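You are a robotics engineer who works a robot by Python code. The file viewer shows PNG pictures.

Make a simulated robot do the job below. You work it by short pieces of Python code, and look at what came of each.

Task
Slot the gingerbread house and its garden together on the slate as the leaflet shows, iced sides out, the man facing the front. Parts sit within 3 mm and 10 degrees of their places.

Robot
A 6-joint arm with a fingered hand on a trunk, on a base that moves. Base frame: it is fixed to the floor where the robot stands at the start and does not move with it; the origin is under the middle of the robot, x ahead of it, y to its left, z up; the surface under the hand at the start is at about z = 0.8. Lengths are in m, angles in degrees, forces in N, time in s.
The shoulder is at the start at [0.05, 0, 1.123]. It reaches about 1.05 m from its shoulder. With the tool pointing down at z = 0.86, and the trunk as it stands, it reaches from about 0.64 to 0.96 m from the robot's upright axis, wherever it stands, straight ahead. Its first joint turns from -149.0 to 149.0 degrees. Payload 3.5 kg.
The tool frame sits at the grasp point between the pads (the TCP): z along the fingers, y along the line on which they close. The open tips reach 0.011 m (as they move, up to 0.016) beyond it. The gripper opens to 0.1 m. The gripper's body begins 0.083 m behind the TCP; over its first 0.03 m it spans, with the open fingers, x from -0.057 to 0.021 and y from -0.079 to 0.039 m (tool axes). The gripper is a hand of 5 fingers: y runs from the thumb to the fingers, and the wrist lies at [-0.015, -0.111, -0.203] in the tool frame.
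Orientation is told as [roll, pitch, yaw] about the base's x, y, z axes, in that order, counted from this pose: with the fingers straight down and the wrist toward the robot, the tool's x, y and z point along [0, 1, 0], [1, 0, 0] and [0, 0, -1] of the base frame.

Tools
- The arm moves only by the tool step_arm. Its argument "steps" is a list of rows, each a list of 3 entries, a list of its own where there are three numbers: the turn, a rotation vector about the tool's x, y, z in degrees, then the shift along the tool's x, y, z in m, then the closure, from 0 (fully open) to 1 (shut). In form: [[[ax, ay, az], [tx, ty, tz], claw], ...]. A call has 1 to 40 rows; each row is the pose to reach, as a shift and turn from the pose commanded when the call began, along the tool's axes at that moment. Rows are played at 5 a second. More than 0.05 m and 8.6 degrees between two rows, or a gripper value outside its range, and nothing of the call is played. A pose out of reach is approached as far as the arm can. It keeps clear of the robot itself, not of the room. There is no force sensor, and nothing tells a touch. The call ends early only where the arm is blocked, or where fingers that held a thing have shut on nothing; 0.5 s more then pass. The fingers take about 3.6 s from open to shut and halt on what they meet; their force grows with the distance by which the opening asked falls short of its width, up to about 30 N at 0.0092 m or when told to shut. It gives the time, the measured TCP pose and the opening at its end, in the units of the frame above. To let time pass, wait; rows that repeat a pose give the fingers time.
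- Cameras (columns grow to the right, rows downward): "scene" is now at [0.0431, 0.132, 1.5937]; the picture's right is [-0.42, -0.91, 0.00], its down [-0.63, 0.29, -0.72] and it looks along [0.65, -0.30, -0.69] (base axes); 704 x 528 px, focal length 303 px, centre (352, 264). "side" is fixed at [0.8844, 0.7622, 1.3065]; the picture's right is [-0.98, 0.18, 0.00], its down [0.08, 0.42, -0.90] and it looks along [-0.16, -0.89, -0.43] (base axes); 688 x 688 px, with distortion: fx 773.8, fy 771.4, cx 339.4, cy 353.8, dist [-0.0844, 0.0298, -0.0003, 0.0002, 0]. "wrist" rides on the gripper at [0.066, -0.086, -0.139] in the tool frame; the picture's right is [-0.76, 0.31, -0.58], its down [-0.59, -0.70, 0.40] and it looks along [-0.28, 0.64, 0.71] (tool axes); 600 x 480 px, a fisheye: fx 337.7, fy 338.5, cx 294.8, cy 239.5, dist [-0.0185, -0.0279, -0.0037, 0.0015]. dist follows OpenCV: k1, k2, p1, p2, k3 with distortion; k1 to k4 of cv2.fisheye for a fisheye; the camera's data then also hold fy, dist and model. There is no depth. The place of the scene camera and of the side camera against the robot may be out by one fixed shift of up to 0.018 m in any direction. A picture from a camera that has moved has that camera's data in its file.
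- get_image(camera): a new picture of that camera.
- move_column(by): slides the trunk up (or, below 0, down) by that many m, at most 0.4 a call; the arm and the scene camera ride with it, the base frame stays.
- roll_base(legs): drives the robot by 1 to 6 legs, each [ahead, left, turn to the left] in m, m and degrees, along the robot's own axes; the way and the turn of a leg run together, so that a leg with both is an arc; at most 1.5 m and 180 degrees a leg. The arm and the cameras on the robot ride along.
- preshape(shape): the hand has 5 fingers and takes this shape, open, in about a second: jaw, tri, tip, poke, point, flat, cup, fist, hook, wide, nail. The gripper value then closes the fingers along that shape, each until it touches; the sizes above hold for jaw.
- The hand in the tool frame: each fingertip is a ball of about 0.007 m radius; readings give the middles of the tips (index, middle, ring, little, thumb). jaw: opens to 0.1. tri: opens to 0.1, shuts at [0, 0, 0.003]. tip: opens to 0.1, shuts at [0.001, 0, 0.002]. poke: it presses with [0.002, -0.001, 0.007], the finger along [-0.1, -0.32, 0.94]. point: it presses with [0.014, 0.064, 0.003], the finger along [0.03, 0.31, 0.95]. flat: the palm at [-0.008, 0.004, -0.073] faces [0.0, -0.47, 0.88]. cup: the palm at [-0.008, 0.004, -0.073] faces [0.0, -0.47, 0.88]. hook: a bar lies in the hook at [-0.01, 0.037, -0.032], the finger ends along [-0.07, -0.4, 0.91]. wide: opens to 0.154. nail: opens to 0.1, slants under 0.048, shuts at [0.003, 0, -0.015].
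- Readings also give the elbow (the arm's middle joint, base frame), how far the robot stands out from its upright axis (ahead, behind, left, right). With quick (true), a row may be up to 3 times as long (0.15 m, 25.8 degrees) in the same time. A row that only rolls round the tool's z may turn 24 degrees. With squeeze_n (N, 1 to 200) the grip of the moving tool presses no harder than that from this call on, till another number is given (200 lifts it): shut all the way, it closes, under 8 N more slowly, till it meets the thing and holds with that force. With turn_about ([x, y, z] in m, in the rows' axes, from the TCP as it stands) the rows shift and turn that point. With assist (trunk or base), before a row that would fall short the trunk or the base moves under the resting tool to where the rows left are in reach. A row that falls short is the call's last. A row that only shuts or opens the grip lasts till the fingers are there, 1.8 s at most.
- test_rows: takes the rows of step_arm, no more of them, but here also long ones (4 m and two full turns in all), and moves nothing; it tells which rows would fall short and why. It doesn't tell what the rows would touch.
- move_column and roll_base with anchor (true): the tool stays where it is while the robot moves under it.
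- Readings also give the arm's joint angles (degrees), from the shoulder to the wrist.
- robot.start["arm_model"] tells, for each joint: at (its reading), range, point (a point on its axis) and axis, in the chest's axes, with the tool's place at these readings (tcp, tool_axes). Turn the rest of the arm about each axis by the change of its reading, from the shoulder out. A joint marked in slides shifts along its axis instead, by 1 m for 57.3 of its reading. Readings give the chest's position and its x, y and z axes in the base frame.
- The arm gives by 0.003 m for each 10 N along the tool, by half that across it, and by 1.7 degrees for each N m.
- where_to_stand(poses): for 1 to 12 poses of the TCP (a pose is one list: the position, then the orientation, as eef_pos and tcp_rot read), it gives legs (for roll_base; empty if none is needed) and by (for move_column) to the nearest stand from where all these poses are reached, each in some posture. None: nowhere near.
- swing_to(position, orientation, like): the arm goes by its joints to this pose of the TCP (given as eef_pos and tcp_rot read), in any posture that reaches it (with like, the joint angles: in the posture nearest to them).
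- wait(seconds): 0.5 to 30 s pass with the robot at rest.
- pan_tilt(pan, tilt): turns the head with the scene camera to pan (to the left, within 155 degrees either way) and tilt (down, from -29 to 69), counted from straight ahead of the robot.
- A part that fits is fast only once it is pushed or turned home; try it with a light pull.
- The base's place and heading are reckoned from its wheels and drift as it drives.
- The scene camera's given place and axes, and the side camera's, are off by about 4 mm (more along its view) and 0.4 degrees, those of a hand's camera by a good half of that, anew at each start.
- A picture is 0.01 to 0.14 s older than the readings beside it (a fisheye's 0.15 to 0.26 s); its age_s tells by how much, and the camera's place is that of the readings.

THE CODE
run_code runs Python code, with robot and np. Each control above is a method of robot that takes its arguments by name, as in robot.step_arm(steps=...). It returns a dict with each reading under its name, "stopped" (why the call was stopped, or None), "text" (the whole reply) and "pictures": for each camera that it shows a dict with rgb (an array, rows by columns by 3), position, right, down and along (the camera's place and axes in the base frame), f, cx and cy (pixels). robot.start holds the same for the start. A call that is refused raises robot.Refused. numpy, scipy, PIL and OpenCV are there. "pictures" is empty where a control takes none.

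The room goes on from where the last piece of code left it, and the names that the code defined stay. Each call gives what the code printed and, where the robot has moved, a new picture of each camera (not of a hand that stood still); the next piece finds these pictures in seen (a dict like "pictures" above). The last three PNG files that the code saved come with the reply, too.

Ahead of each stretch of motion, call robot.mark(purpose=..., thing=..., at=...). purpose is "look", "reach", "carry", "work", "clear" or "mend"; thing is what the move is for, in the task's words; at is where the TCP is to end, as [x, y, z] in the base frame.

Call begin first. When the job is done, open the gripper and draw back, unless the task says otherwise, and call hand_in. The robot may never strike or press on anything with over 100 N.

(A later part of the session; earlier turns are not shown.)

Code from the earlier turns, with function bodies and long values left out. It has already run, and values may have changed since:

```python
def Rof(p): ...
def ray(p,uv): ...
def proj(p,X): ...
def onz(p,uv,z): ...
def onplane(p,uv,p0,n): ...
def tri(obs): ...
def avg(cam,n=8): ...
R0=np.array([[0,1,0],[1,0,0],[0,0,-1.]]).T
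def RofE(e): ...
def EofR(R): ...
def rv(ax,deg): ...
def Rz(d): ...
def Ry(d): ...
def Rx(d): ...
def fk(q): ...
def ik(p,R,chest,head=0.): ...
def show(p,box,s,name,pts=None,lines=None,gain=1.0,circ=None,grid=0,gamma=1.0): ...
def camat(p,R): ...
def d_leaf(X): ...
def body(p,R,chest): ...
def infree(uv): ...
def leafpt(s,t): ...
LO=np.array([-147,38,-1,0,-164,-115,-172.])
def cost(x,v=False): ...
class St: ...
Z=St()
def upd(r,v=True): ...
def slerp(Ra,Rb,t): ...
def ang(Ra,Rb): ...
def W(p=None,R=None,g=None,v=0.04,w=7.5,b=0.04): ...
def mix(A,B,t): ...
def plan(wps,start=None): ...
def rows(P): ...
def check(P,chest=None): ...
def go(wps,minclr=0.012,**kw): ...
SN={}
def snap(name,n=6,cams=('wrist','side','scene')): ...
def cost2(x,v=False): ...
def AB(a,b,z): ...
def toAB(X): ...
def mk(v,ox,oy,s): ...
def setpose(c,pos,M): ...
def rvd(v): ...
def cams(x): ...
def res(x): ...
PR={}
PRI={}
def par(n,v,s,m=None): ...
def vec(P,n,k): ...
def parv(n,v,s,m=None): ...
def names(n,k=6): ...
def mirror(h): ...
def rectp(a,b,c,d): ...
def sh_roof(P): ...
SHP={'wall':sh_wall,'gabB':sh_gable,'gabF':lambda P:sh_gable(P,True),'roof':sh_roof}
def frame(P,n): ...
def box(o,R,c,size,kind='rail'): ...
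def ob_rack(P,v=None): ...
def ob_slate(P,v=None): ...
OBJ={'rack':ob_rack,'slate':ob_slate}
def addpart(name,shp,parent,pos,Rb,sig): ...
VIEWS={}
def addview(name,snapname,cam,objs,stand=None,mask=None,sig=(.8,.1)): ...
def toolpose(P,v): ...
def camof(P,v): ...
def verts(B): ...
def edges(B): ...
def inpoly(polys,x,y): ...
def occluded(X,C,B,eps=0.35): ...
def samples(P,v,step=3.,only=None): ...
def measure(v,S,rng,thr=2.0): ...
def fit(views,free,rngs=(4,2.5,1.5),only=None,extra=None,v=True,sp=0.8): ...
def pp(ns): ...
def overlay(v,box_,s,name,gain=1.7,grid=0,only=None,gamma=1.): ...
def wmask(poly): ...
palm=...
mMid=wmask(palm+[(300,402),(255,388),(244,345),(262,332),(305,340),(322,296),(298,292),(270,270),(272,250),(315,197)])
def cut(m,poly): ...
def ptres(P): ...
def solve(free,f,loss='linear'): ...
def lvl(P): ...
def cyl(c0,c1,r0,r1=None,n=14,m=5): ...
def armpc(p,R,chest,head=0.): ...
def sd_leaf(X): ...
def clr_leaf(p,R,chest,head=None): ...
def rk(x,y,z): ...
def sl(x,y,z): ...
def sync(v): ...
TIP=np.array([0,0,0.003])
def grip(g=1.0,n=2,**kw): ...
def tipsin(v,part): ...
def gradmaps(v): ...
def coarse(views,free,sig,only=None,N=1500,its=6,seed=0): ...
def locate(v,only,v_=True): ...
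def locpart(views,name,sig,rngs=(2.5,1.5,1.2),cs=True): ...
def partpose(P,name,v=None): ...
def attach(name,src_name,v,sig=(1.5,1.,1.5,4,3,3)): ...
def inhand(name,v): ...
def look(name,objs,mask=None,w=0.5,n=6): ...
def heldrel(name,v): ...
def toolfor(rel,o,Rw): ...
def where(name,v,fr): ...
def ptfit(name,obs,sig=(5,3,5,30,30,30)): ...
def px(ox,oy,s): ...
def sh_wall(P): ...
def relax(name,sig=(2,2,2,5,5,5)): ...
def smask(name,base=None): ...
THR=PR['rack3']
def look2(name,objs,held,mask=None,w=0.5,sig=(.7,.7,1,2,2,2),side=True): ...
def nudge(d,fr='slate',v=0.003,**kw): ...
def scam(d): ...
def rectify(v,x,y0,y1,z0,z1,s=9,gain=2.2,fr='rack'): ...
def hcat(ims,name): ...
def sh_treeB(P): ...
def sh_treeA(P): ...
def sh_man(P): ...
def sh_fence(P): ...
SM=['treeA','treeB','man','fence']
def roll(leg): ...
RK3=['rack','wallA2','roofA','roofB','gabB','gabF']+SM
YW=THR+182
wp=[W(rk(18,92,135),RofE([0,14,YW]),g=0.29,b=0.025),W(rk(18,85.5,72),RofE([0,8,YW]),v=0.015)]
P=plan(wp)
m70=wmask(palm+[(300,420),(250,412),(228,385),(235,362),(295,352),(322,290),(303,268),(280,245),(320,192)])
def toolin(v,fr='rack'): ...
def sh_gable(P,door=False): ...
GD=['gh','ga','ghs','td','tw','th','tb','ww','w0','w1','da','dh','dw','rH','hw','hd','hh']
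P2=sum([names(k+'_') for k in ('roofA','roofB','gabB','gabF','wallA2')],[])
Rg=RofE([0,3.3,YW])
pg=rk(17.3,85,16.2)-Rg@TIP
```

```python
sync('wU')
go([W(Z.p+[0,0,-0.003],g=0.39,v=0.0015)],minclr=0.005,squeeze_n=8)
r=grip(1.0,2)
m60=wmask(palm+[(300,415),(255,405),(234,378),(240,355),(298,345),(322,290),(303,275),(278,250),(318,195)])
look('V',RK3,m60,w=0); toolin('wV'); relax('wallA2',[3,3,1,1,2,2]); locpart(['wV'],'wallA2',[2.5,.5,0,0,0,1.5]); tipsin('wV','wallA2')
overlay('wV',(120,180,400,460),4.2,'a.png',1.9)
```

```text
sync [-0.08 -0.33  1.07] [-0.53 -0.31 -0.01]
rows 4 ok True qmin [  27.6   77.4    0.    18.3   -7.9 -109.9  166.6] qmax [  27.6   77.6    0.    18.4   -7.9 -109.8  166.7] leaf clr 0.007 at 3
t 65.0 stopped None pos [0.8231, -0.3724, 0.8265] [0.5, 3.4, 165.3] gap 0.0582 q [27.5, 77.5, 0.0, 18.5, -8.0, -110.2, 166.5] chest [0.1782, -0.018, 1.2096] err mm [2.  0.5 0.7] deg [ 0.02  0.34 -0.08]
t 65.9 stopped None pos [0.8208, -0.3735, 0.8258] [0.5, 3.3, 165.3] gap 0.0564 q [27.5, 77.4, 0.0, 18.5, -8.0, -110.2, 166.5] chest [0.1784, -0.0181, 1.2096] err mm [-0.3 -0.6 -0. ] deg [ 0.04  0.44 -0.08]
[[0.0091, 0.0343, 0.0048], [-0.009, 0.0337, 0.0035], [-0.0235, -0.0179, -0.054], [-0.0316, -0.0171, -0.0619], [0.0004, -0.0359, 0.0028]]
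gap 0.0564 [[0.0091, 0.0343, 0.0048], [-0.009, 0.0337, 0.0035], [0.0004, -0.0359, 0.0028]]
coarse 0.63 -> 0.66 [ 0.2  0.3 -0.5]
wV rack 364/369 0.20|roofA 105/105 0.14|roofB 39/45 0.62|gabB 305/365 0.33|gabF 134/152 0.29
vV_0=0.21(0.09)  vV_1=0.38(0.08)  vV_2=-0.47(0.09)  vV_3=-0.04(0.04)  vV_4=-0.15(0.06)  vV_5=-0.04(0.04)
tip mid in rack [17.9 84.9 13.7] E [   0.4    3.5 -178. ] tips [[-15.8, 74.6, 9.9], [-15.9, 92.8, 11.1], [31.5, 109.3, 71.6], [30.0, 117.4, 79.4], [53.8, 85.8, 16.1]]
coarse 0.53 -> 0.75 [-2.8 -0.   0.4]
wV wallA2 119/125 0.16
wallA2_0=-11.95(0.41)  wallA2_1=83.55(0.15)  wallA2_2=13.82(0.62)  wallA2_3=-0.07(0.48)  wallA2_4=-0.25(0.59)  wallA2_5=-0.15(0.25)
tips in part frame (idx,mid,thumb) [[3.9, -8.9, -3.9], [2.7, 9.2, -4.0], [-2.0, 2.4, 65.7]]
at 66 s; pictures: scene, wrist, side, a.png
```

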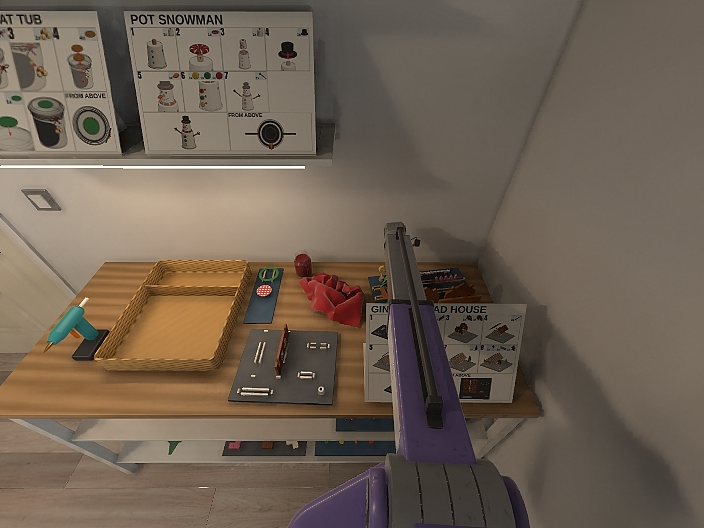

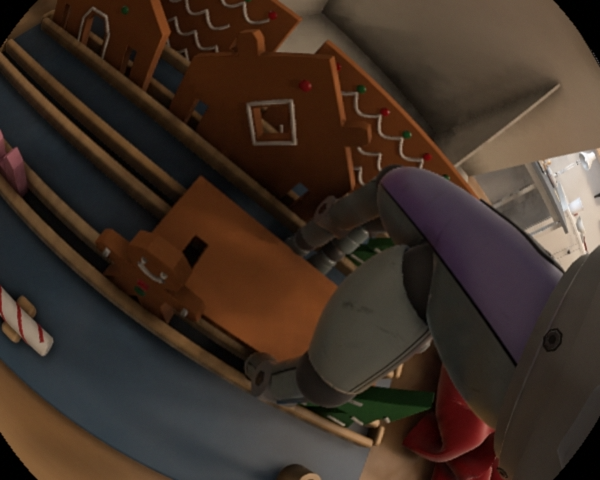

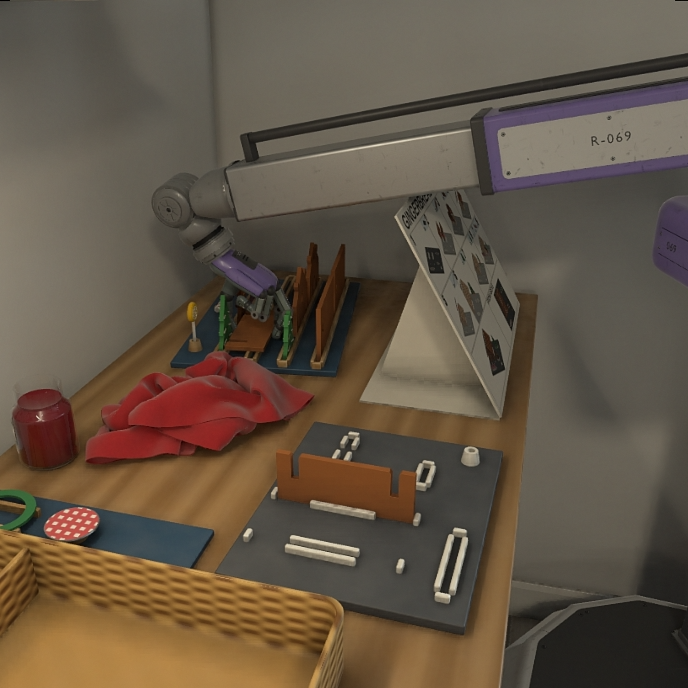

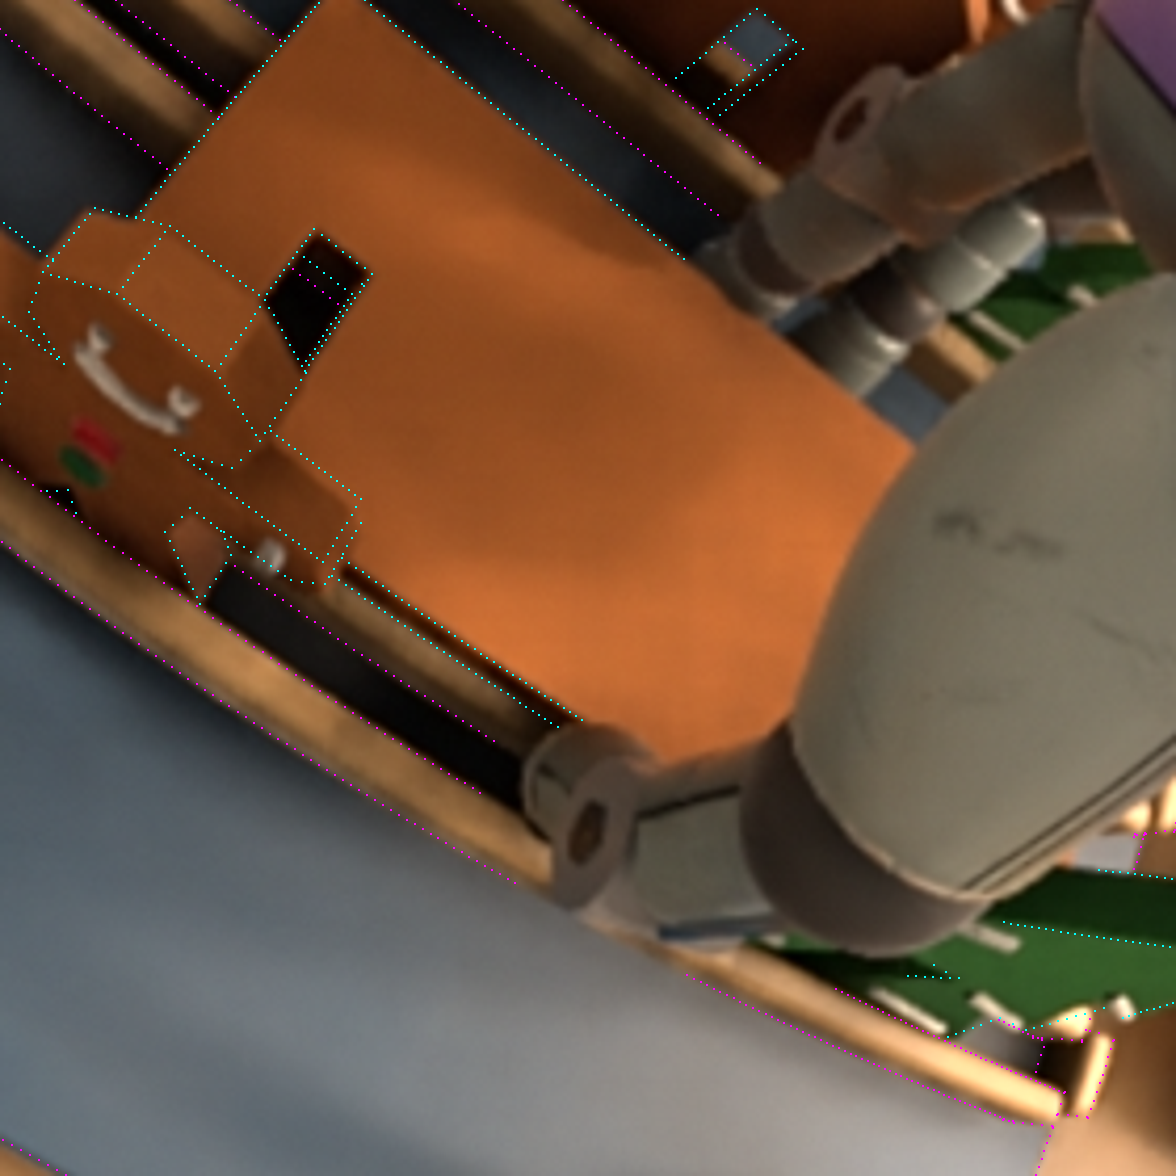

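```python
sync('wV'); attach('hA','wallA2','wV')
nudge([-4,0,10],'rack',v=0.004,minclr=0.005)
RK4=['rack','roofA','roofB','gabB','gabF']+SM
relax('hA'); look('W',RK4+['hA'],m60,w=1.0); locpart(['wW'],'hA',[1,1,1.5,3,5,4]); tipsin('wW','hA'); o,Rw=partpose(PR,'hA','wW'); print(Rz(-THR)@Rw)
overlay('wW',(120,150,400,430),4.2,'a.png',1.9); show(SN['W']['side'],(190,250,330,380),8,'b.png',gain=1.8)
```

```text
sync [ 0.68  0.11 -0.53] [ 0.14  0.23 -0.01]
rows 5 ok True qmin [  27.6   77.4    0.    18.1   -7.9 -110.6  166.5] qmax [  27.6   78.     0.    18.4   -7.9 -110.   166.7] leaf clr 0.008 at 0
t 67.2 stopped None pos [0.8175, -0.3721, 0.8346] [0.5, 3.3, 165.4] gap 0.0563 q [27.6, 78.0, 0.0, 18.2, -8.1, -110.8, 166.3] chest [0.1784, -0.0181, 1.2096] err mm [-0.4 -0.5 -0.7] deg [-0.09  0.21  0.03]
gap 0.0563 [[0.0091, 0.0343, 0.0048], [-0.009, 0.0337, 0.0035], [0.0004, -0.0359, 0.0028]]
coarse 0.62 -> 0.67 [ 0.6  0.  -0.3]
wW rack 370/376 0.20|roofA 90/91 0.13|roofB 47/54 0.46|gabB 289/347 0.29|gabF 144/169 0.25
vW_0=0.72(0.09)  vW_1=0.15(0.07)  vW_2=-0.10(0.09)  vW_3=-0.03(0.04)  vW_4=-0.17(0.06)  vW_5=-0.04(0.04)
coarse 0.74 -> 0.75 [-0.1 -0.1  0.   0.1  0.3 -0.2]
wW hA 170/173 0.15
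hA_0=-0.09(0.06)  hA_1=0.02(0.22)  hA_2=0.26(0.31)  hA_3=0.12(0.38)  hA_4=0.75(0.29)  hA_5=-0.23(0.17)
tips in part frame (idx,mid,thumb) [[3.7, -8.8, -3.9], [2.2, 9.2, -4.0], [-2.2, 2.2, 65.7]]
[[ 0.0065 -0.0013  1.    ]
 [-0.0143  0.9999  0.0014]
 [-0.9999 -0.0144  0.0065]]
at 68 s; pictures: scene, wrist, side, a.png, b.png
```

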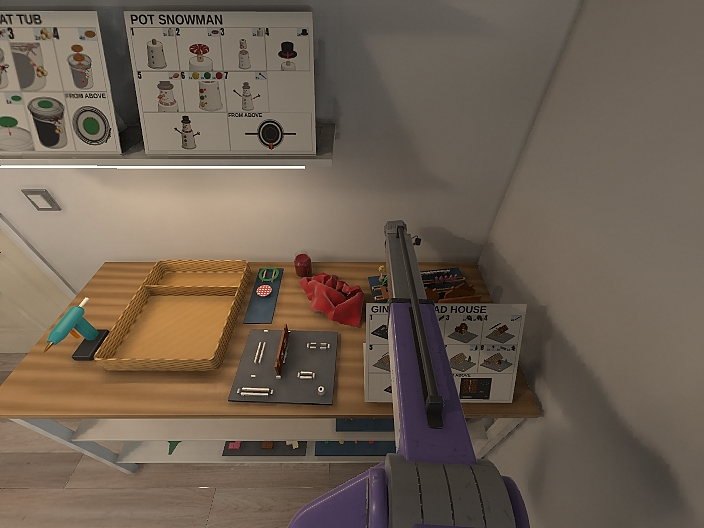

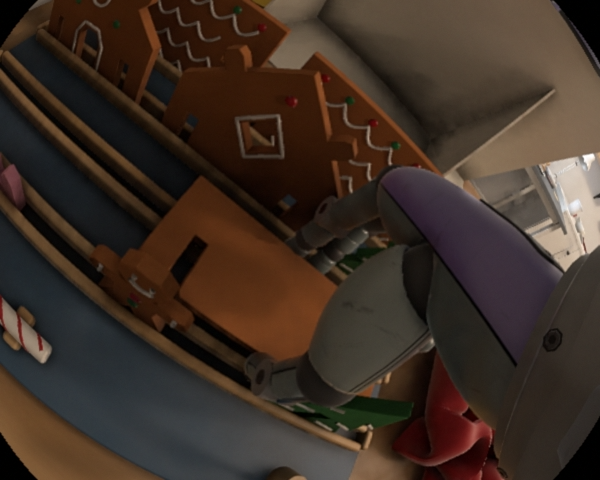

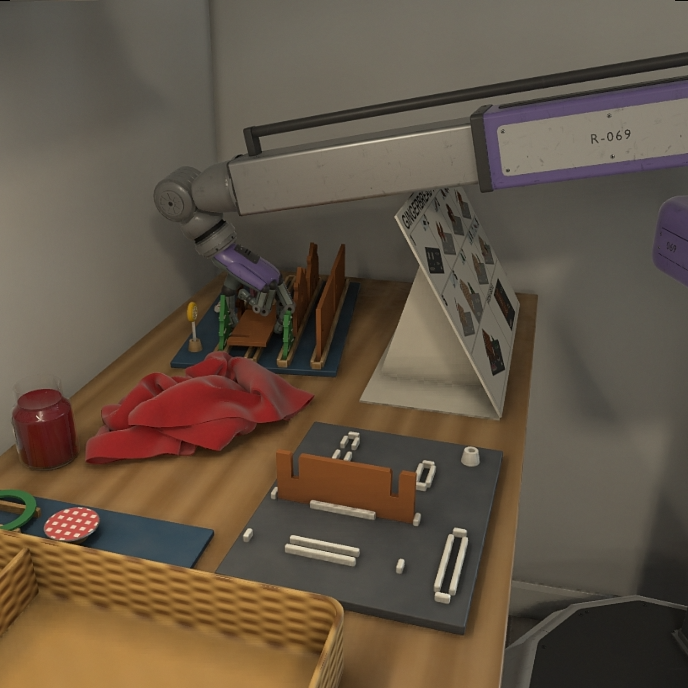

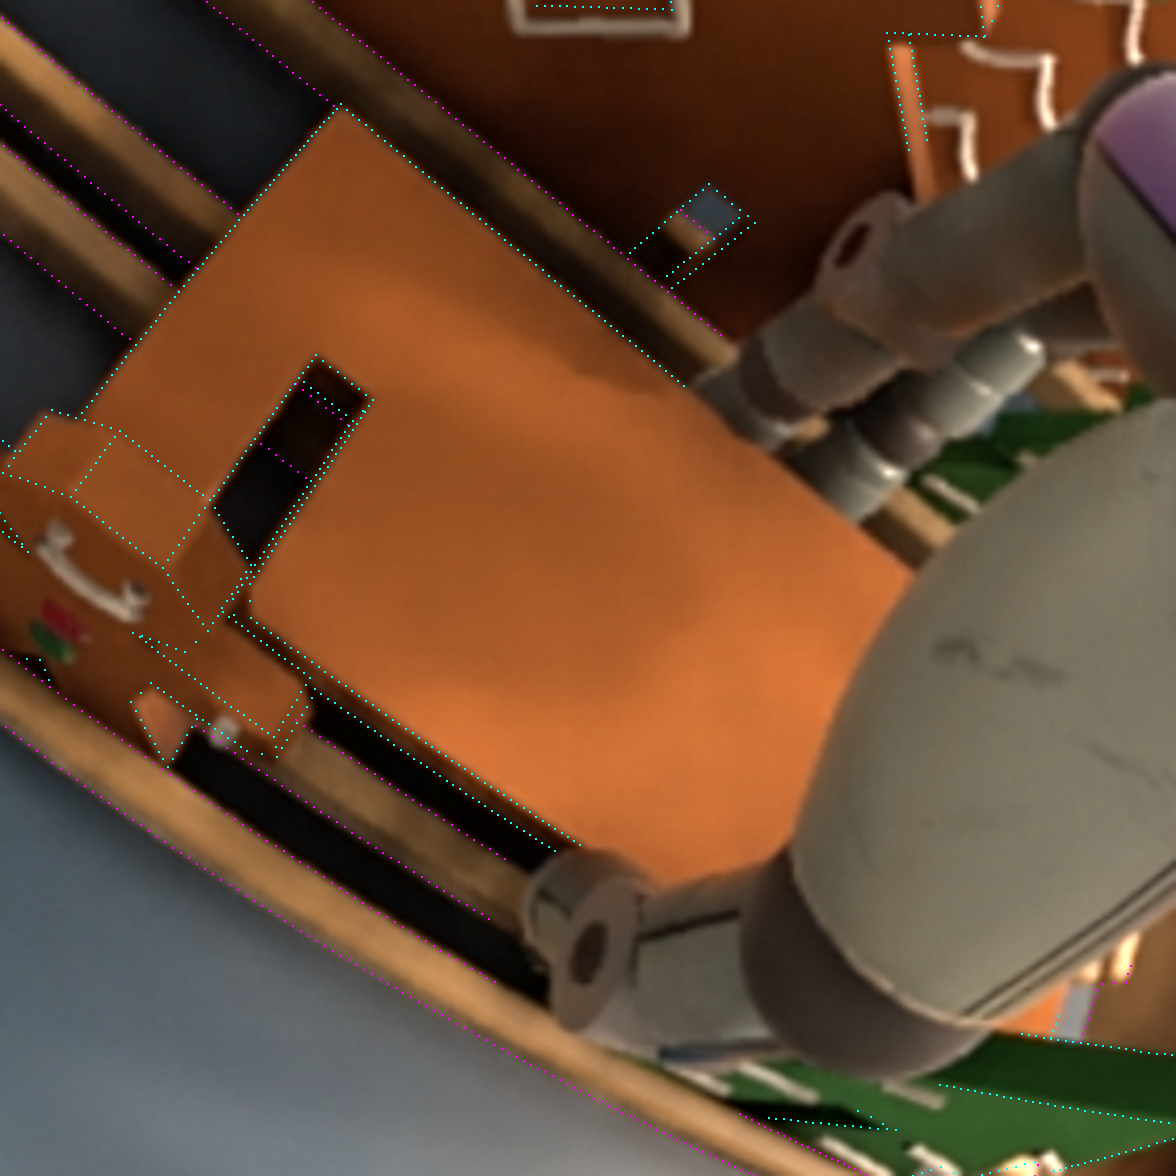

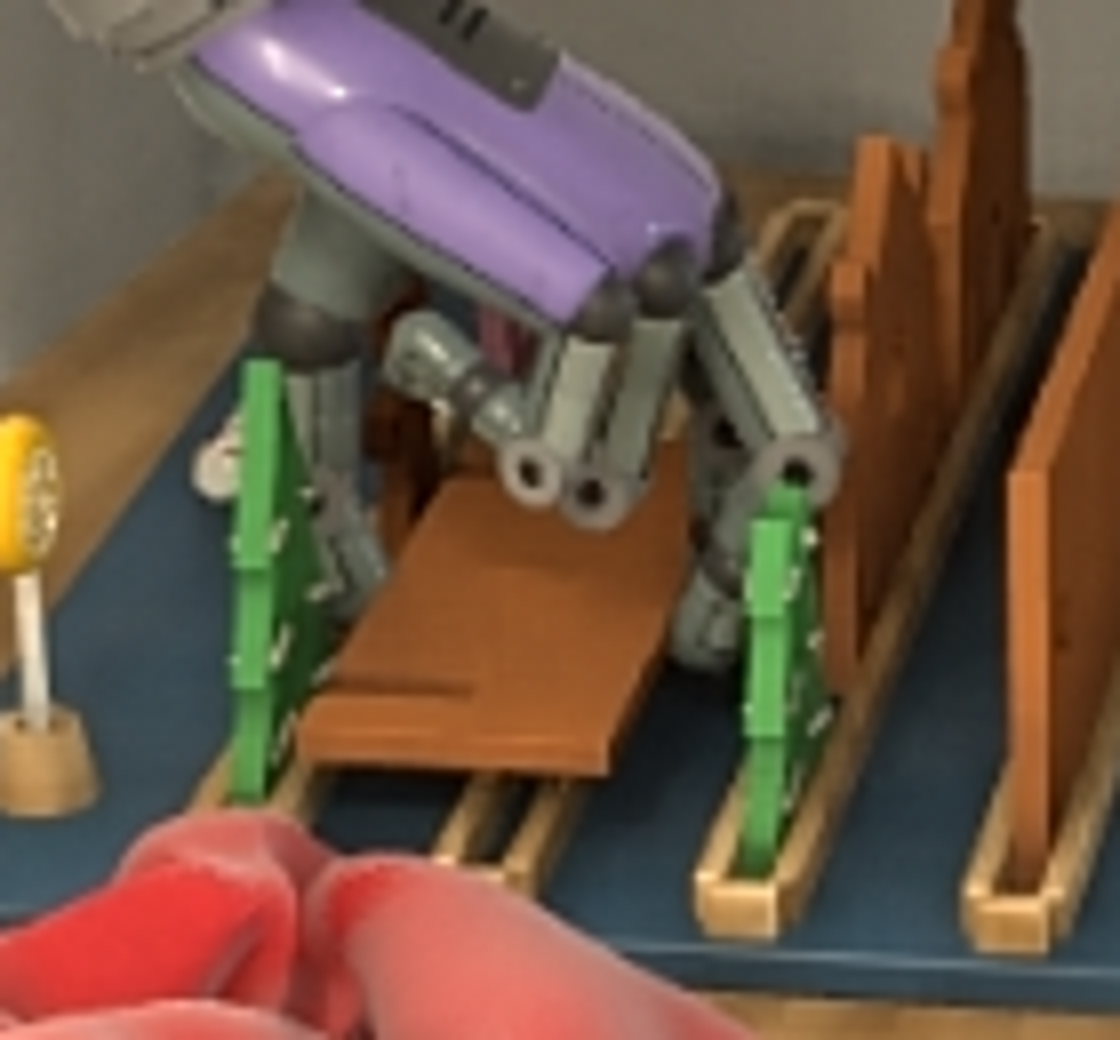

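```python
sync('wW'); rel=heldrel('hA','wW')
ZT=(PR['slate2']-10)/1000; AE=0.468
Rl=Rz(155)@Ry(95)
ph,Rh=toolfor(rel,AB(AE+0.041,0.68,ZT+0.0095+0.015),Rl); print(EofR(Rh))
robot.mark(purpose='mend',thing='fallen side wall',at=(ph-[0,0,0.015]).tolist())
wp=[W(rk(13,86,128),RofE([0,11,YW]),v=0.018,b=0.02),W(AB(0.78,0.36,0.945),RofE([0,5,-125]),v=0.03,w=6.5,b=0.12),W(ph+AB(0.02,-0.01,0.105),Rh,v=0.03,w=6.5,b=0.04),W(ph,v=0.018)]
go(wp,minclr=0.008)
par('ta',468,3); par('tyaw',-25,.3); par('tT',30,10)
def ob_table(P,v=None):
    R=rvd([0,0,P['tyaw']]); o=AB(P['ta'],680,P['slate2']-10); b=box(o,R,(300,0,-P['tT']),(600,1100,P['tT']),'board'); return [b]
OBJ['table']=ob_table
relax('hA'); look('X',['slate','WR','hA','table'],m60); locpart(['wX'],'hA',[.7,.7,1,2,3,2]); tipsin('wX','hA')
addview('sX','X','side',['slate','WR','hA','table'],None,smask('X'))
overlay('wX',(0,0,600,480),2.3,'a.png',1.2); overlay('sX',(400,500,688,688),4,'b.png',1.4)
```

```text
sync [ 0.26 -0.13 -0.6 ] [0.01 0.03 0.03]
[ -0.6497  -1.8854 -23.0859]
rows 41 ok True qmin [ -50.8   72.9    0.     6.8  -41.1 -111.2   82.2] qmax [ 28.   85.9   0.   18.   -6.6 -67.3 166.5] leaf clr 0.014 at 0
t 77.3 stopped None pos [0.7207, 0.4131, 0.8293] [-0.4, -1.8, -23.1] gap 0.0564 q [-50.8, 73.3, 0.0, 8.3, -40.9, -67.0, 88.0] chest [0.179, -0.015, 1.2103] err mm [-0.8  1.1  0.3] deg [ 0.26 -0.02 -0.01]
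t 77.8 stopped None pos [0.7221, 0.4124, 0.825] [-0.4, -1.8, -23.1] gap 0.0564 q [-50.8, 73.0, 0.0, 8.3, -41.0, -66.8, 88.3] chest [0.179, -0.0149, 1.2103] err mm [ 1.1 -0.2 -0.6] deg [ 0.26 -0.02 -0.01]
gap 0.0564 [[0.0091, 0.0343, 0.0048], [-0.009, 0.0337, 0.0035], [0.0004, -0.0359, 0.0028]]
coarse 0.62 -> 0.65 [-0.2  0.1 -0.8]
wX slate 53/53 0.12
vX_0=-0.46(0.50)  vX_1=0.15(1.64)  vX_2=-0.48(1.13)  vX_3=0.02(0.14)  vX_4=-0.01(0.15)  vX_5=-0.03(0.13)
coarse 0.68 -> 0.73 [0.2 0.3 0.1 0.4 0.  0.6]
wX hA 218/232 0.15
hA_0=0.14(0.06)  hA_1=0.51(0.18)  hA_2=0.46(0.23)  hA_3=0.26(0.35)  hA_4=0.60(0.28)  hA_5=0.43(0.13)
tips in part frame (idx,mid,thumb) [[3.3, -9.0, -3.3], [1.9, 9.1, -3.6], [-2.3, 2.8, 66.2]]
at 78 s; pictures: scene, wrist, side, a.png, b.png
```

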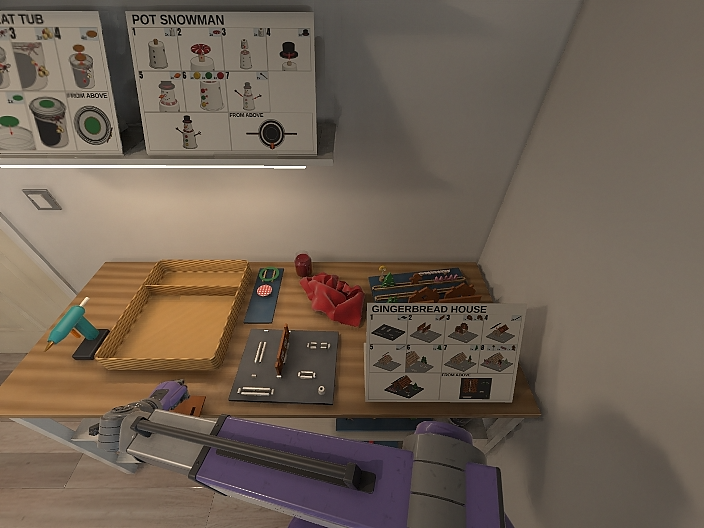

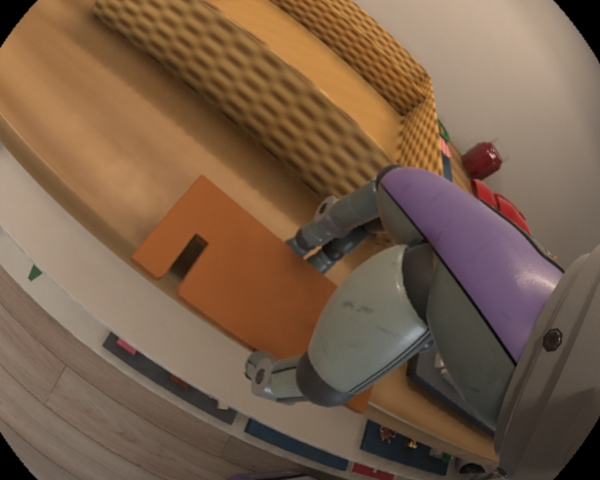

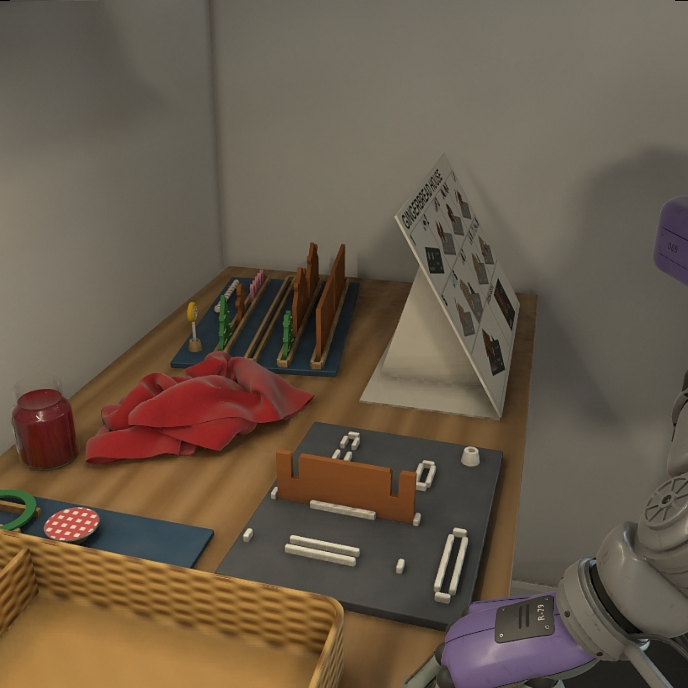

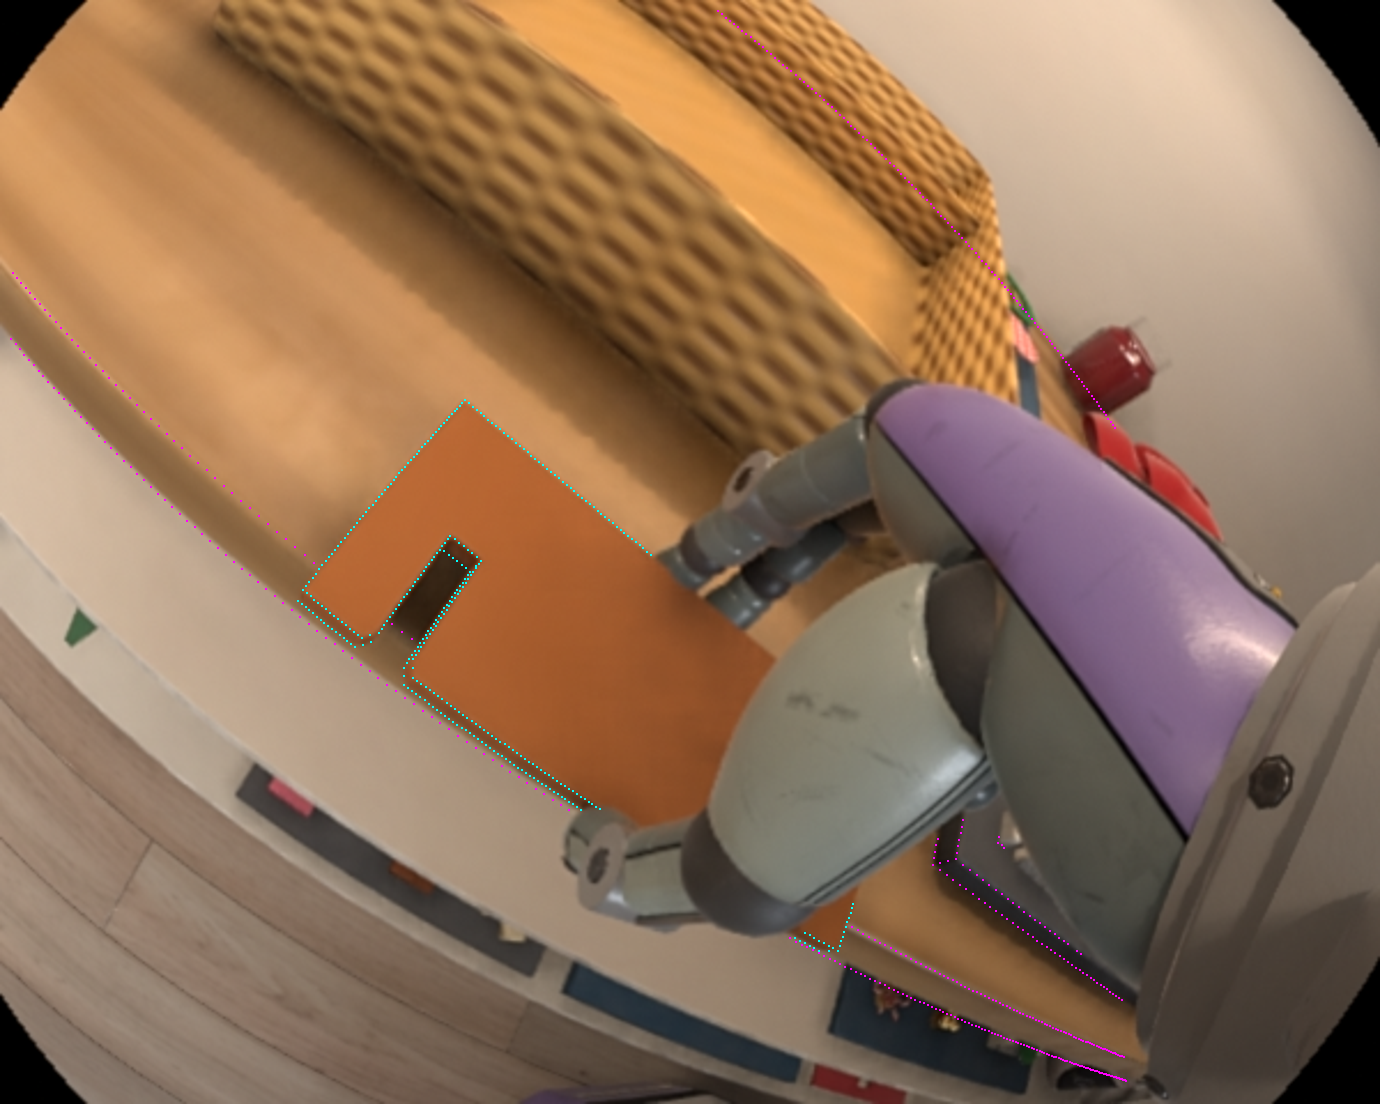

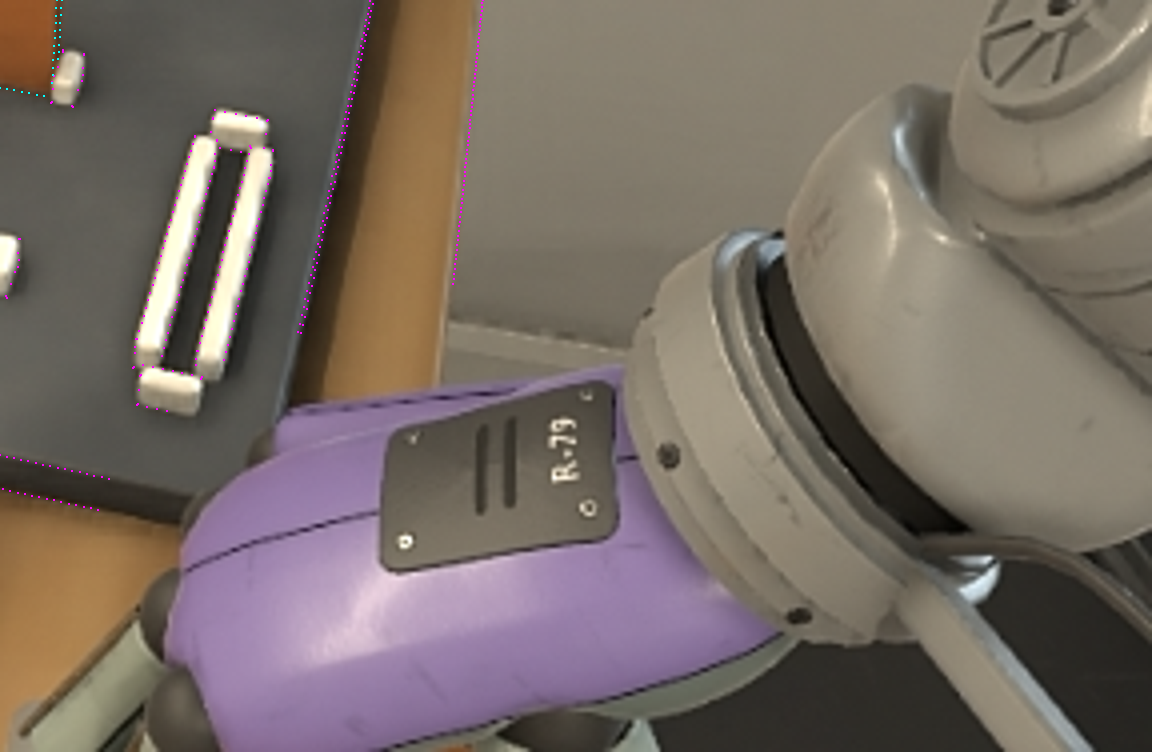

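```python
sync('wX'); rel=heldrel('hA','wX'); o,Rw=partpose(PR,'hA','wX'); print(toAB(o),toAB(o+Rw[:,2]*60))
PR['ta']=469
p1,R1=toolfor(rel,AB(0.509,0.68,ZT+0.0085),Rl)
go([W(Z.p+(AB(0.509,0.68,ZT+0.0085)-o/1000),v=0.005)])
r=grip(0.33,1)
addpart('wallA3','wall','none',AB(509,680,ZT*1000+3.5),Rz(155)@Ry(90),[3,3,.3,.3,.3,3])
look('Y',['slate','WR','wallA3','table'],m70); locpart(['wY'],'wallA3',[2,2,0,0,0,2]); o,Rw=partpose(PR,'wallA3'); print(toAB(o),toAB(o+Rw[:,2]*60)); tipsin('wY','wallA3')
overlay('wY',(60,120,460,480),3,'a.png',1.2)
```

```text
sync [ 0.26  0.18 -0.05] [ 0.25 -0.    0.05]
[509.6477 680.1854 824.7528] [449.8596 680.8426 819.7682]
rows 6 ok True qmin [-50.7  71.4   0.    8.4 -41.4 -66.8  88.3] qmax [-50.6  72.7   0.    8.7 -41.  -65.8  89.3] leaf clr 0.342 at 5
t 79.7 stopped None pos [0.7226, 0.4119, 0.8129] [-0.4, -1.8, -23.1] gap 0.0564 q [-50.8, 71.8, 0.0, 8.6, -41.3, -65.9, 89.1] chest [0.179, -0.015, 1.2103] err mm [ 2. -1.  3.] deg [ 0.02 -0.02 -0.05]
t 81.3 stopped None pos [0.721, 0.4129, 0.8118] [-0.4, -1.8, -23.1] gap 0.0677 q [-50.8, 71.7, 0.0, 8.6, -41.3, -65.9, 89.2] chest [0.179, -0.015, 1.2103] err mm [0.4 0.  1.9] deg [ 0.02 -0.02 -0.05]
[[0.0091, 0.0398, 0.0046], [-0.0085, 0.0401, 0.0043], [-0.0229, -0.0165, -0.0443], [-0.0334, -0.0164, -0.0511], [-0.0005, -0.0424, 0.0036]]
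gap 0.0678 [[0.0091, 0.0398, 0.0046], [-0.0085, 0.0401, 0.0043], [-0.0005, -0.0424, 0.0036]]
coarse 0.64 -> 0.66 [-0.3  0.7 -0.4]
wY slate 20/20 0.16
vY_0=-0.73(0.55)  vY_1=0.20(1.69)  vY_2=-0.44(1.09)  vY_3=0.01(0.15)  vY_4=-0.00(0.15)  vY_5=-0.01(0.15)
coarse 0.62 -> 0.71 [ 0.   0.6 -0.6]
wY wallA3 212/228 0.42
wallA3_0=749.04(0.19)  wallA3_1=401.47(0.11)  wallA3_2=803.80(0.27)  wallA3_3=-0.34(0.23)  wallA3_4=-0.01(0.27)  wallA3_5=-0.76(0.12)
[509.1918 680.3973 803.8014] [449.1981 681.191  803.6326]
tips in part frame (idx,mid,thumb) [[-4.2, -9.1, -9.0], [-4.5, 8.5, -10.1], [-2.8, 4.4, 72.7]]
at 82 s; pictures: scene, wrist, side, a.png
```

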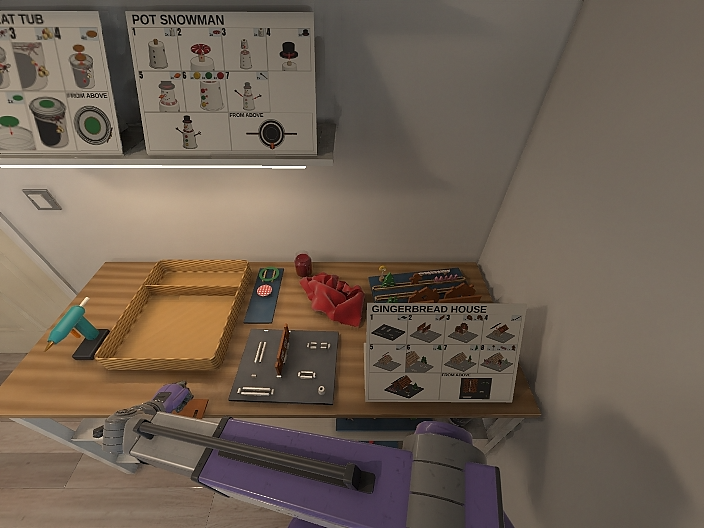

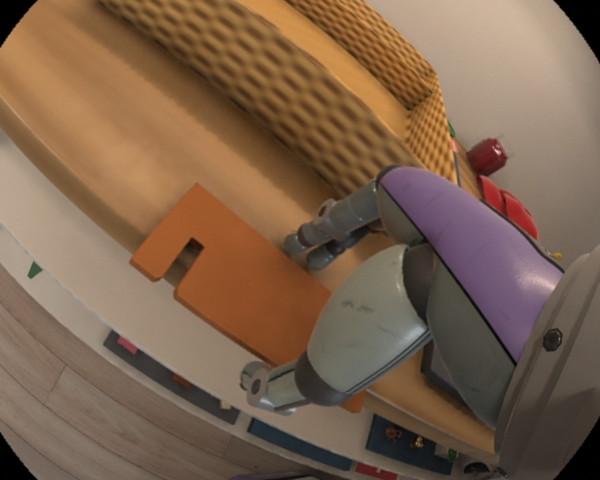

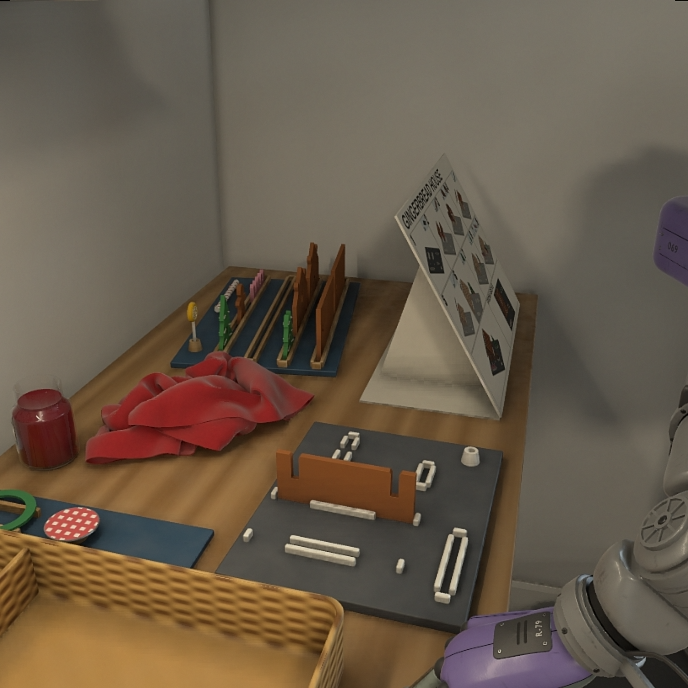

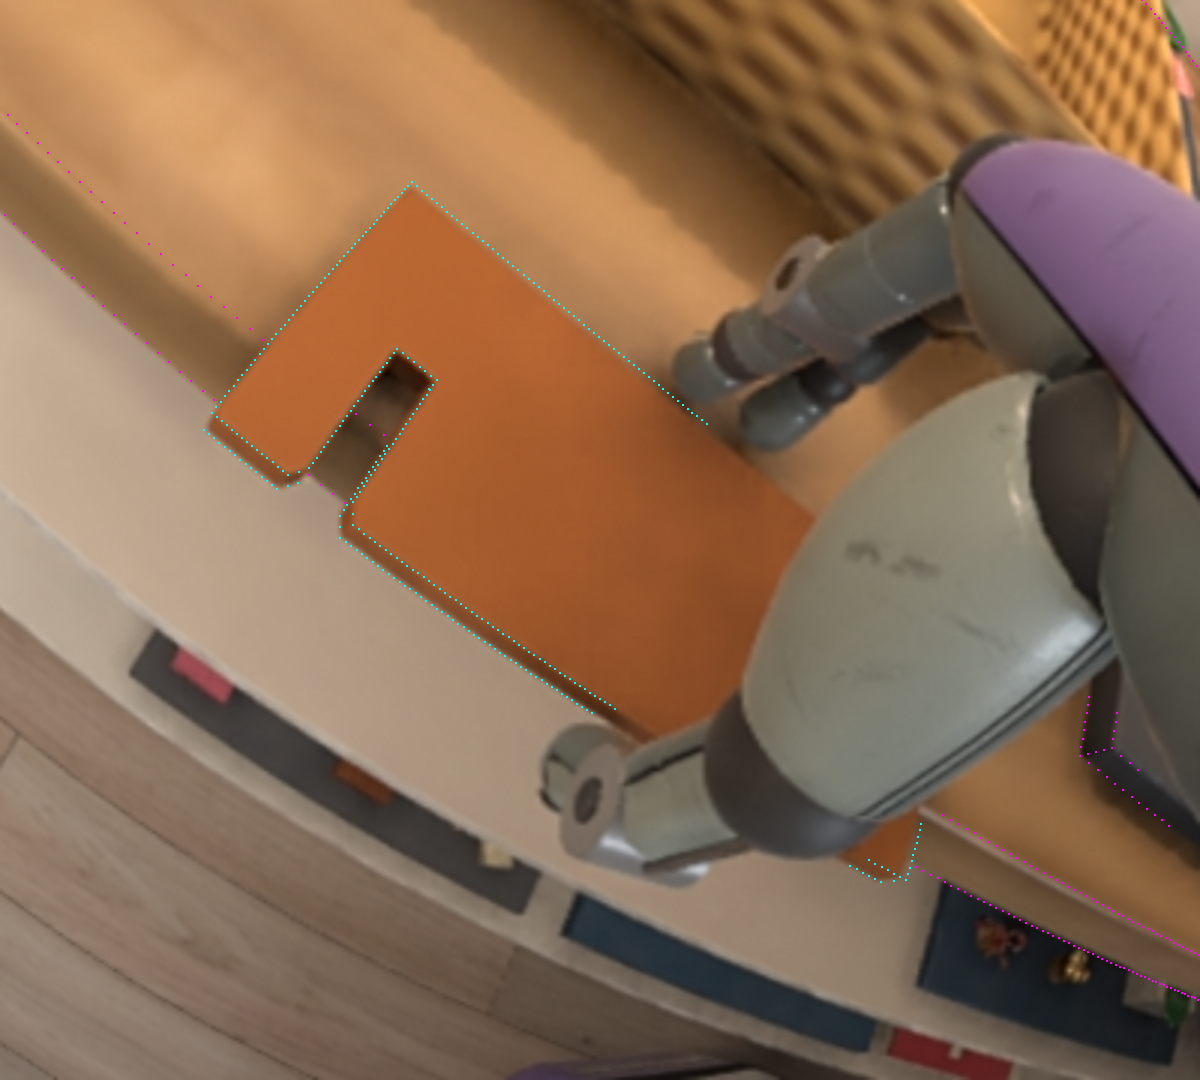

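```python
PRI['vY_2']=(0,2); PR['wallA3_2']=ZT*1000+3.5; PRI['wallA3_2']=(PR['wallA3_2'],.05)
fit(['wY'],names('vY_')+names('wallA3_'),rngs=(2,1.5,1.2),only=['wallA3','slate']); pp(names('vY_')); o,Rw=partpose(PR,'wallA3'); top=toAB(o+Rw[:,2]*60)/1000; print(top)
p,R=toolpose(PR,'wY'); print(p-Z.p*1000)
yw=-25.8; bb=top[1]+0.001; zc=ZT+0.0035
def Rp(b,y): return Rz(y)@Ry(b)@R0
wp=[W(AB(0.463,bb,0.829),Rp(-22,yw),v=0.01,b=0.012),W(AB(0.433,bb,0.808),Rp(-80,yw),g=0.62,v=0.01,b=0.012),W(AB(0.444,bb,zc),Rp(-90,yw),g=0.72,v=0.005)]
P=plan(wp); check(P); print(robot.test_rows(steps=rows(P))['text'])
for p,R,g in P:
    h=(0.1*(1-g)+0.0153)/2; print(np.round(toAB(p+R@[0,-h,.003])[[0,2]]*1000),np.round(toAB(p+R@[0,h,.004])[[0,2]]*1000),np.round(toAB(p+R@[-.024,-.017,-.042])[[0,2]]*1000),np.round(ik(p,R,Z.chest,Z.head)))
```

```text
wY slate 20/20 0.32|wallA3 232/239 0.24
vY_0=-0.84(0.57)  vY_1=2.95(0.73)  vY_2=1.75(0.22)  vY_3=0.10(0.14)  vY_4=-0.06(0.14)  vY_5=-0.02(0.15)
[0.4486 0.6836 0.8041]
[0.088  2.9617 3.6906]
rows 15 ok True qmin [ -65.4   48.8    0.     8.7 -120.5 -112.2   90.7] qmax [-51.3  71.2   0.   17.5 -43.  -66.2 125.7] leaf clr 0.323 at 14
would fall short: row 8, 9, 10, 11, 12, 13, 14, 15 (row 8: the arm would meet the robot's body; short by 0.005 m and 8.0 degrees; the last pose is in reach with the trunk moved by -0.2 m; with assist the robot looks for a place from which the rows are in reach)
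fingertips at the last pose, as now bent (base frame): [[0.7, 0.439, 0.846], [0.692, 0.423, 0.846], [0.645, 0.43, 0.789], [0.634, 0.424, 0.79], [0.695, 0.431, 0.764]]
[437. 806.] [519. 810.] [459. 852.] [-51.  71.   0.   9. -43. -66.  91.]
[434. 807.] [515. 817.] [452. 855.] [-53.  71.   0.   9. -48. -68.  95.]
[430. 809.] [510. 828.] [442. 858.] [-56.  70.   0.   9. -55. -70. 101.]
[427. 808.] [503. 837.] [432. 858.] [-58.  68.   0.   9. -63. -74. 106.]
[427. 804.] [495. 842.] [423. 854.] [-60.  66.   0.  10. -70. -77. 111.]
[427. 799.] [488. 843.] [416. 847.] [-62.  64.   0.  10. -76. -81. 115.]
[428. 794.] [480. 843.] [410. 839.] [-63.  61.   0.  11. -83. -85. 118.]
[429. 790.] [472. 842.] [404. 831.] [-64.  59.   0.  12. -89. -90. 121.]
[430. 787.] [463. 841.] [399. 822.] [-65.  57.   0.  13. -95. -94. 123.]
[431. 784.] [455. 839.] [394. 814.] [ -65.   55.    0.   14. -101.  -99.  124.]
[432. 782.] [448. 836.] [391. 805.] [ -65.   53.    0.   15. -106. -103.  125.]
[436. 782.] [444. 832.] [392. 797.] [ -65.   51.    0.   16. -113. -108.  126.]
[442. 782.] [446. 828.] [397. 791.] [ -63.   50.    0.   17. -117. -110.  126.]
[446. 782.] [447. 826.] [400. 788.] [ -63.   49.    0.   17. -120. -112.  126.]
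[447. 782.] [448. 826.] [402. 787.] [ -62.   49.    0.   18. -120. -112.  126.]
at 82 s; pictures: scene, wrist, side
```

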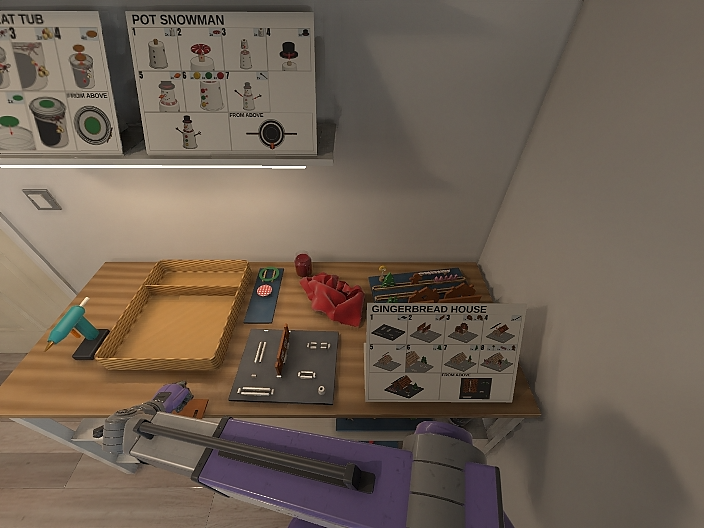

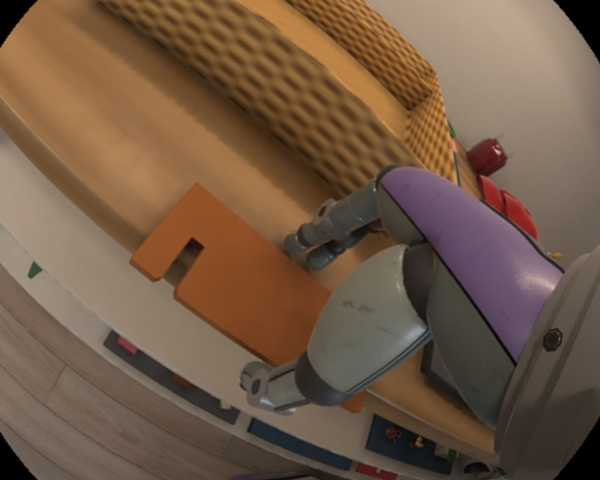

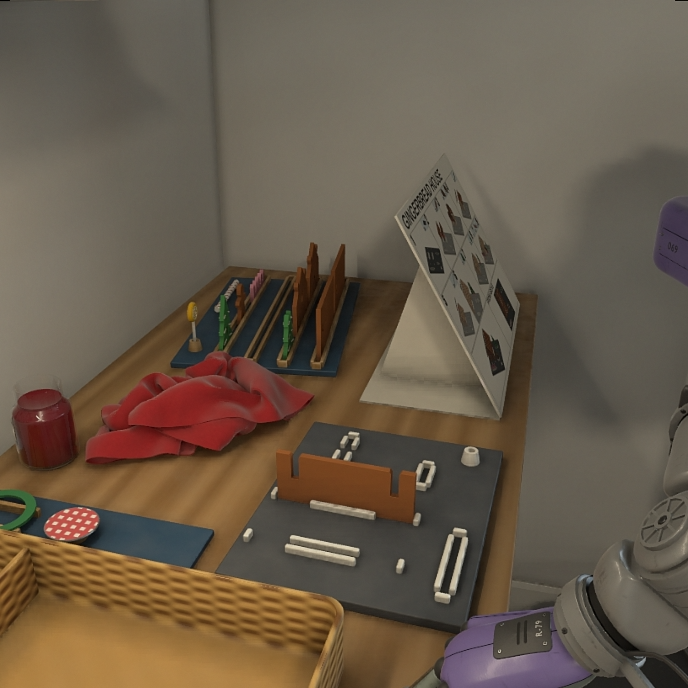

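```python
LO[1]=60
dax=Rz(yw)@np.array([1,0,-1.])/np.sqrt(2); Rv=Rp(0,yw); Rt=rv(dax,180)@Rv; print(Rt)
for sgn in (1,-1):
    wp=[W(AB(0.470,bb,0.850),Rv,v=0.012,b=0.015),W(AB(0.425,bb,0.855),rv(dax,sgn*80)@Rv,g=0.6,w=8,b=0.03),W(AB(0.418,bb,zc+0.002),Rt,g=0.72,w=8,b=0.012),W(AB(0.440,bb,zc),v=0.008)]
    P=plan(wp); ok,c=check(P)
    if ok: break
t=robot.test_rows(steps=rows(P))['text']; print(t)
m=1
for p,R,g in P:
    h=(0.1*(1-g)+0.0153)/2
    for X in ([0,-h,.003],[.009,h,.004],[-.009,h,.004],[-.035,.02,-.04],[-.01,h+.015,-.03]):
        a,b,z=toAB(p+R@X); m=min(m,np.hypot(max(0.449-a,0),max(abs(z-zc)-.0035,0))-.009)
print('finger clearance',m)
if ok and t.startswith('every') and m>0.005:
    go(wp)
    addpart('wallA3','wall','none',vec(PR,'wallA3_',3),Rz(155-0.8)@Ry(90),[1,2,.05,.05,.05,1])
    snap('Z',6); addview('wZ','Z','wrist',['slate','WR','wallA3','table'],None,mMid); locate('wZ',['slate','WR','wallA3']); tipsin('wZ','wallA3')
    overlay('wZ',(0,0,600,480),2.3,'a.png',1.2)
```

```text
[[-0.4352 -0.      0.9003]
 [-0.9003 -0.     -0.4352]
 [ 0.     -1.     -0.    ]]
rows 30 ok False qmin [ -64.9   64.6    0.     5.6  -56.2  -75.  -179.3] qmax [-50.7  75.    0.   11.9 -38.7 -64.  171. ] leaf clr 0.343 at 0
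rows 30 ok True qmin [-64.6  64.6   0.    8.5 -56.2 -83.3 -69.9] qmax [-50.7  76.2   0.   13.2 -38.5 -66.1  89.2] leaf clr 0.343 at 0
every row is in reach
fingertips at the last pose, as now bent (base frame): [[0.688, 0.424, 0.766], [0.696, 0.441, 0.766], [0.662, 0.473, 0.823], [0.659, 0.486, 0.822], [0.691, 0.433, 0.848]]
finger clearance -0.007357619345393295
at 82 s; pictures: scene, wrist, side
```

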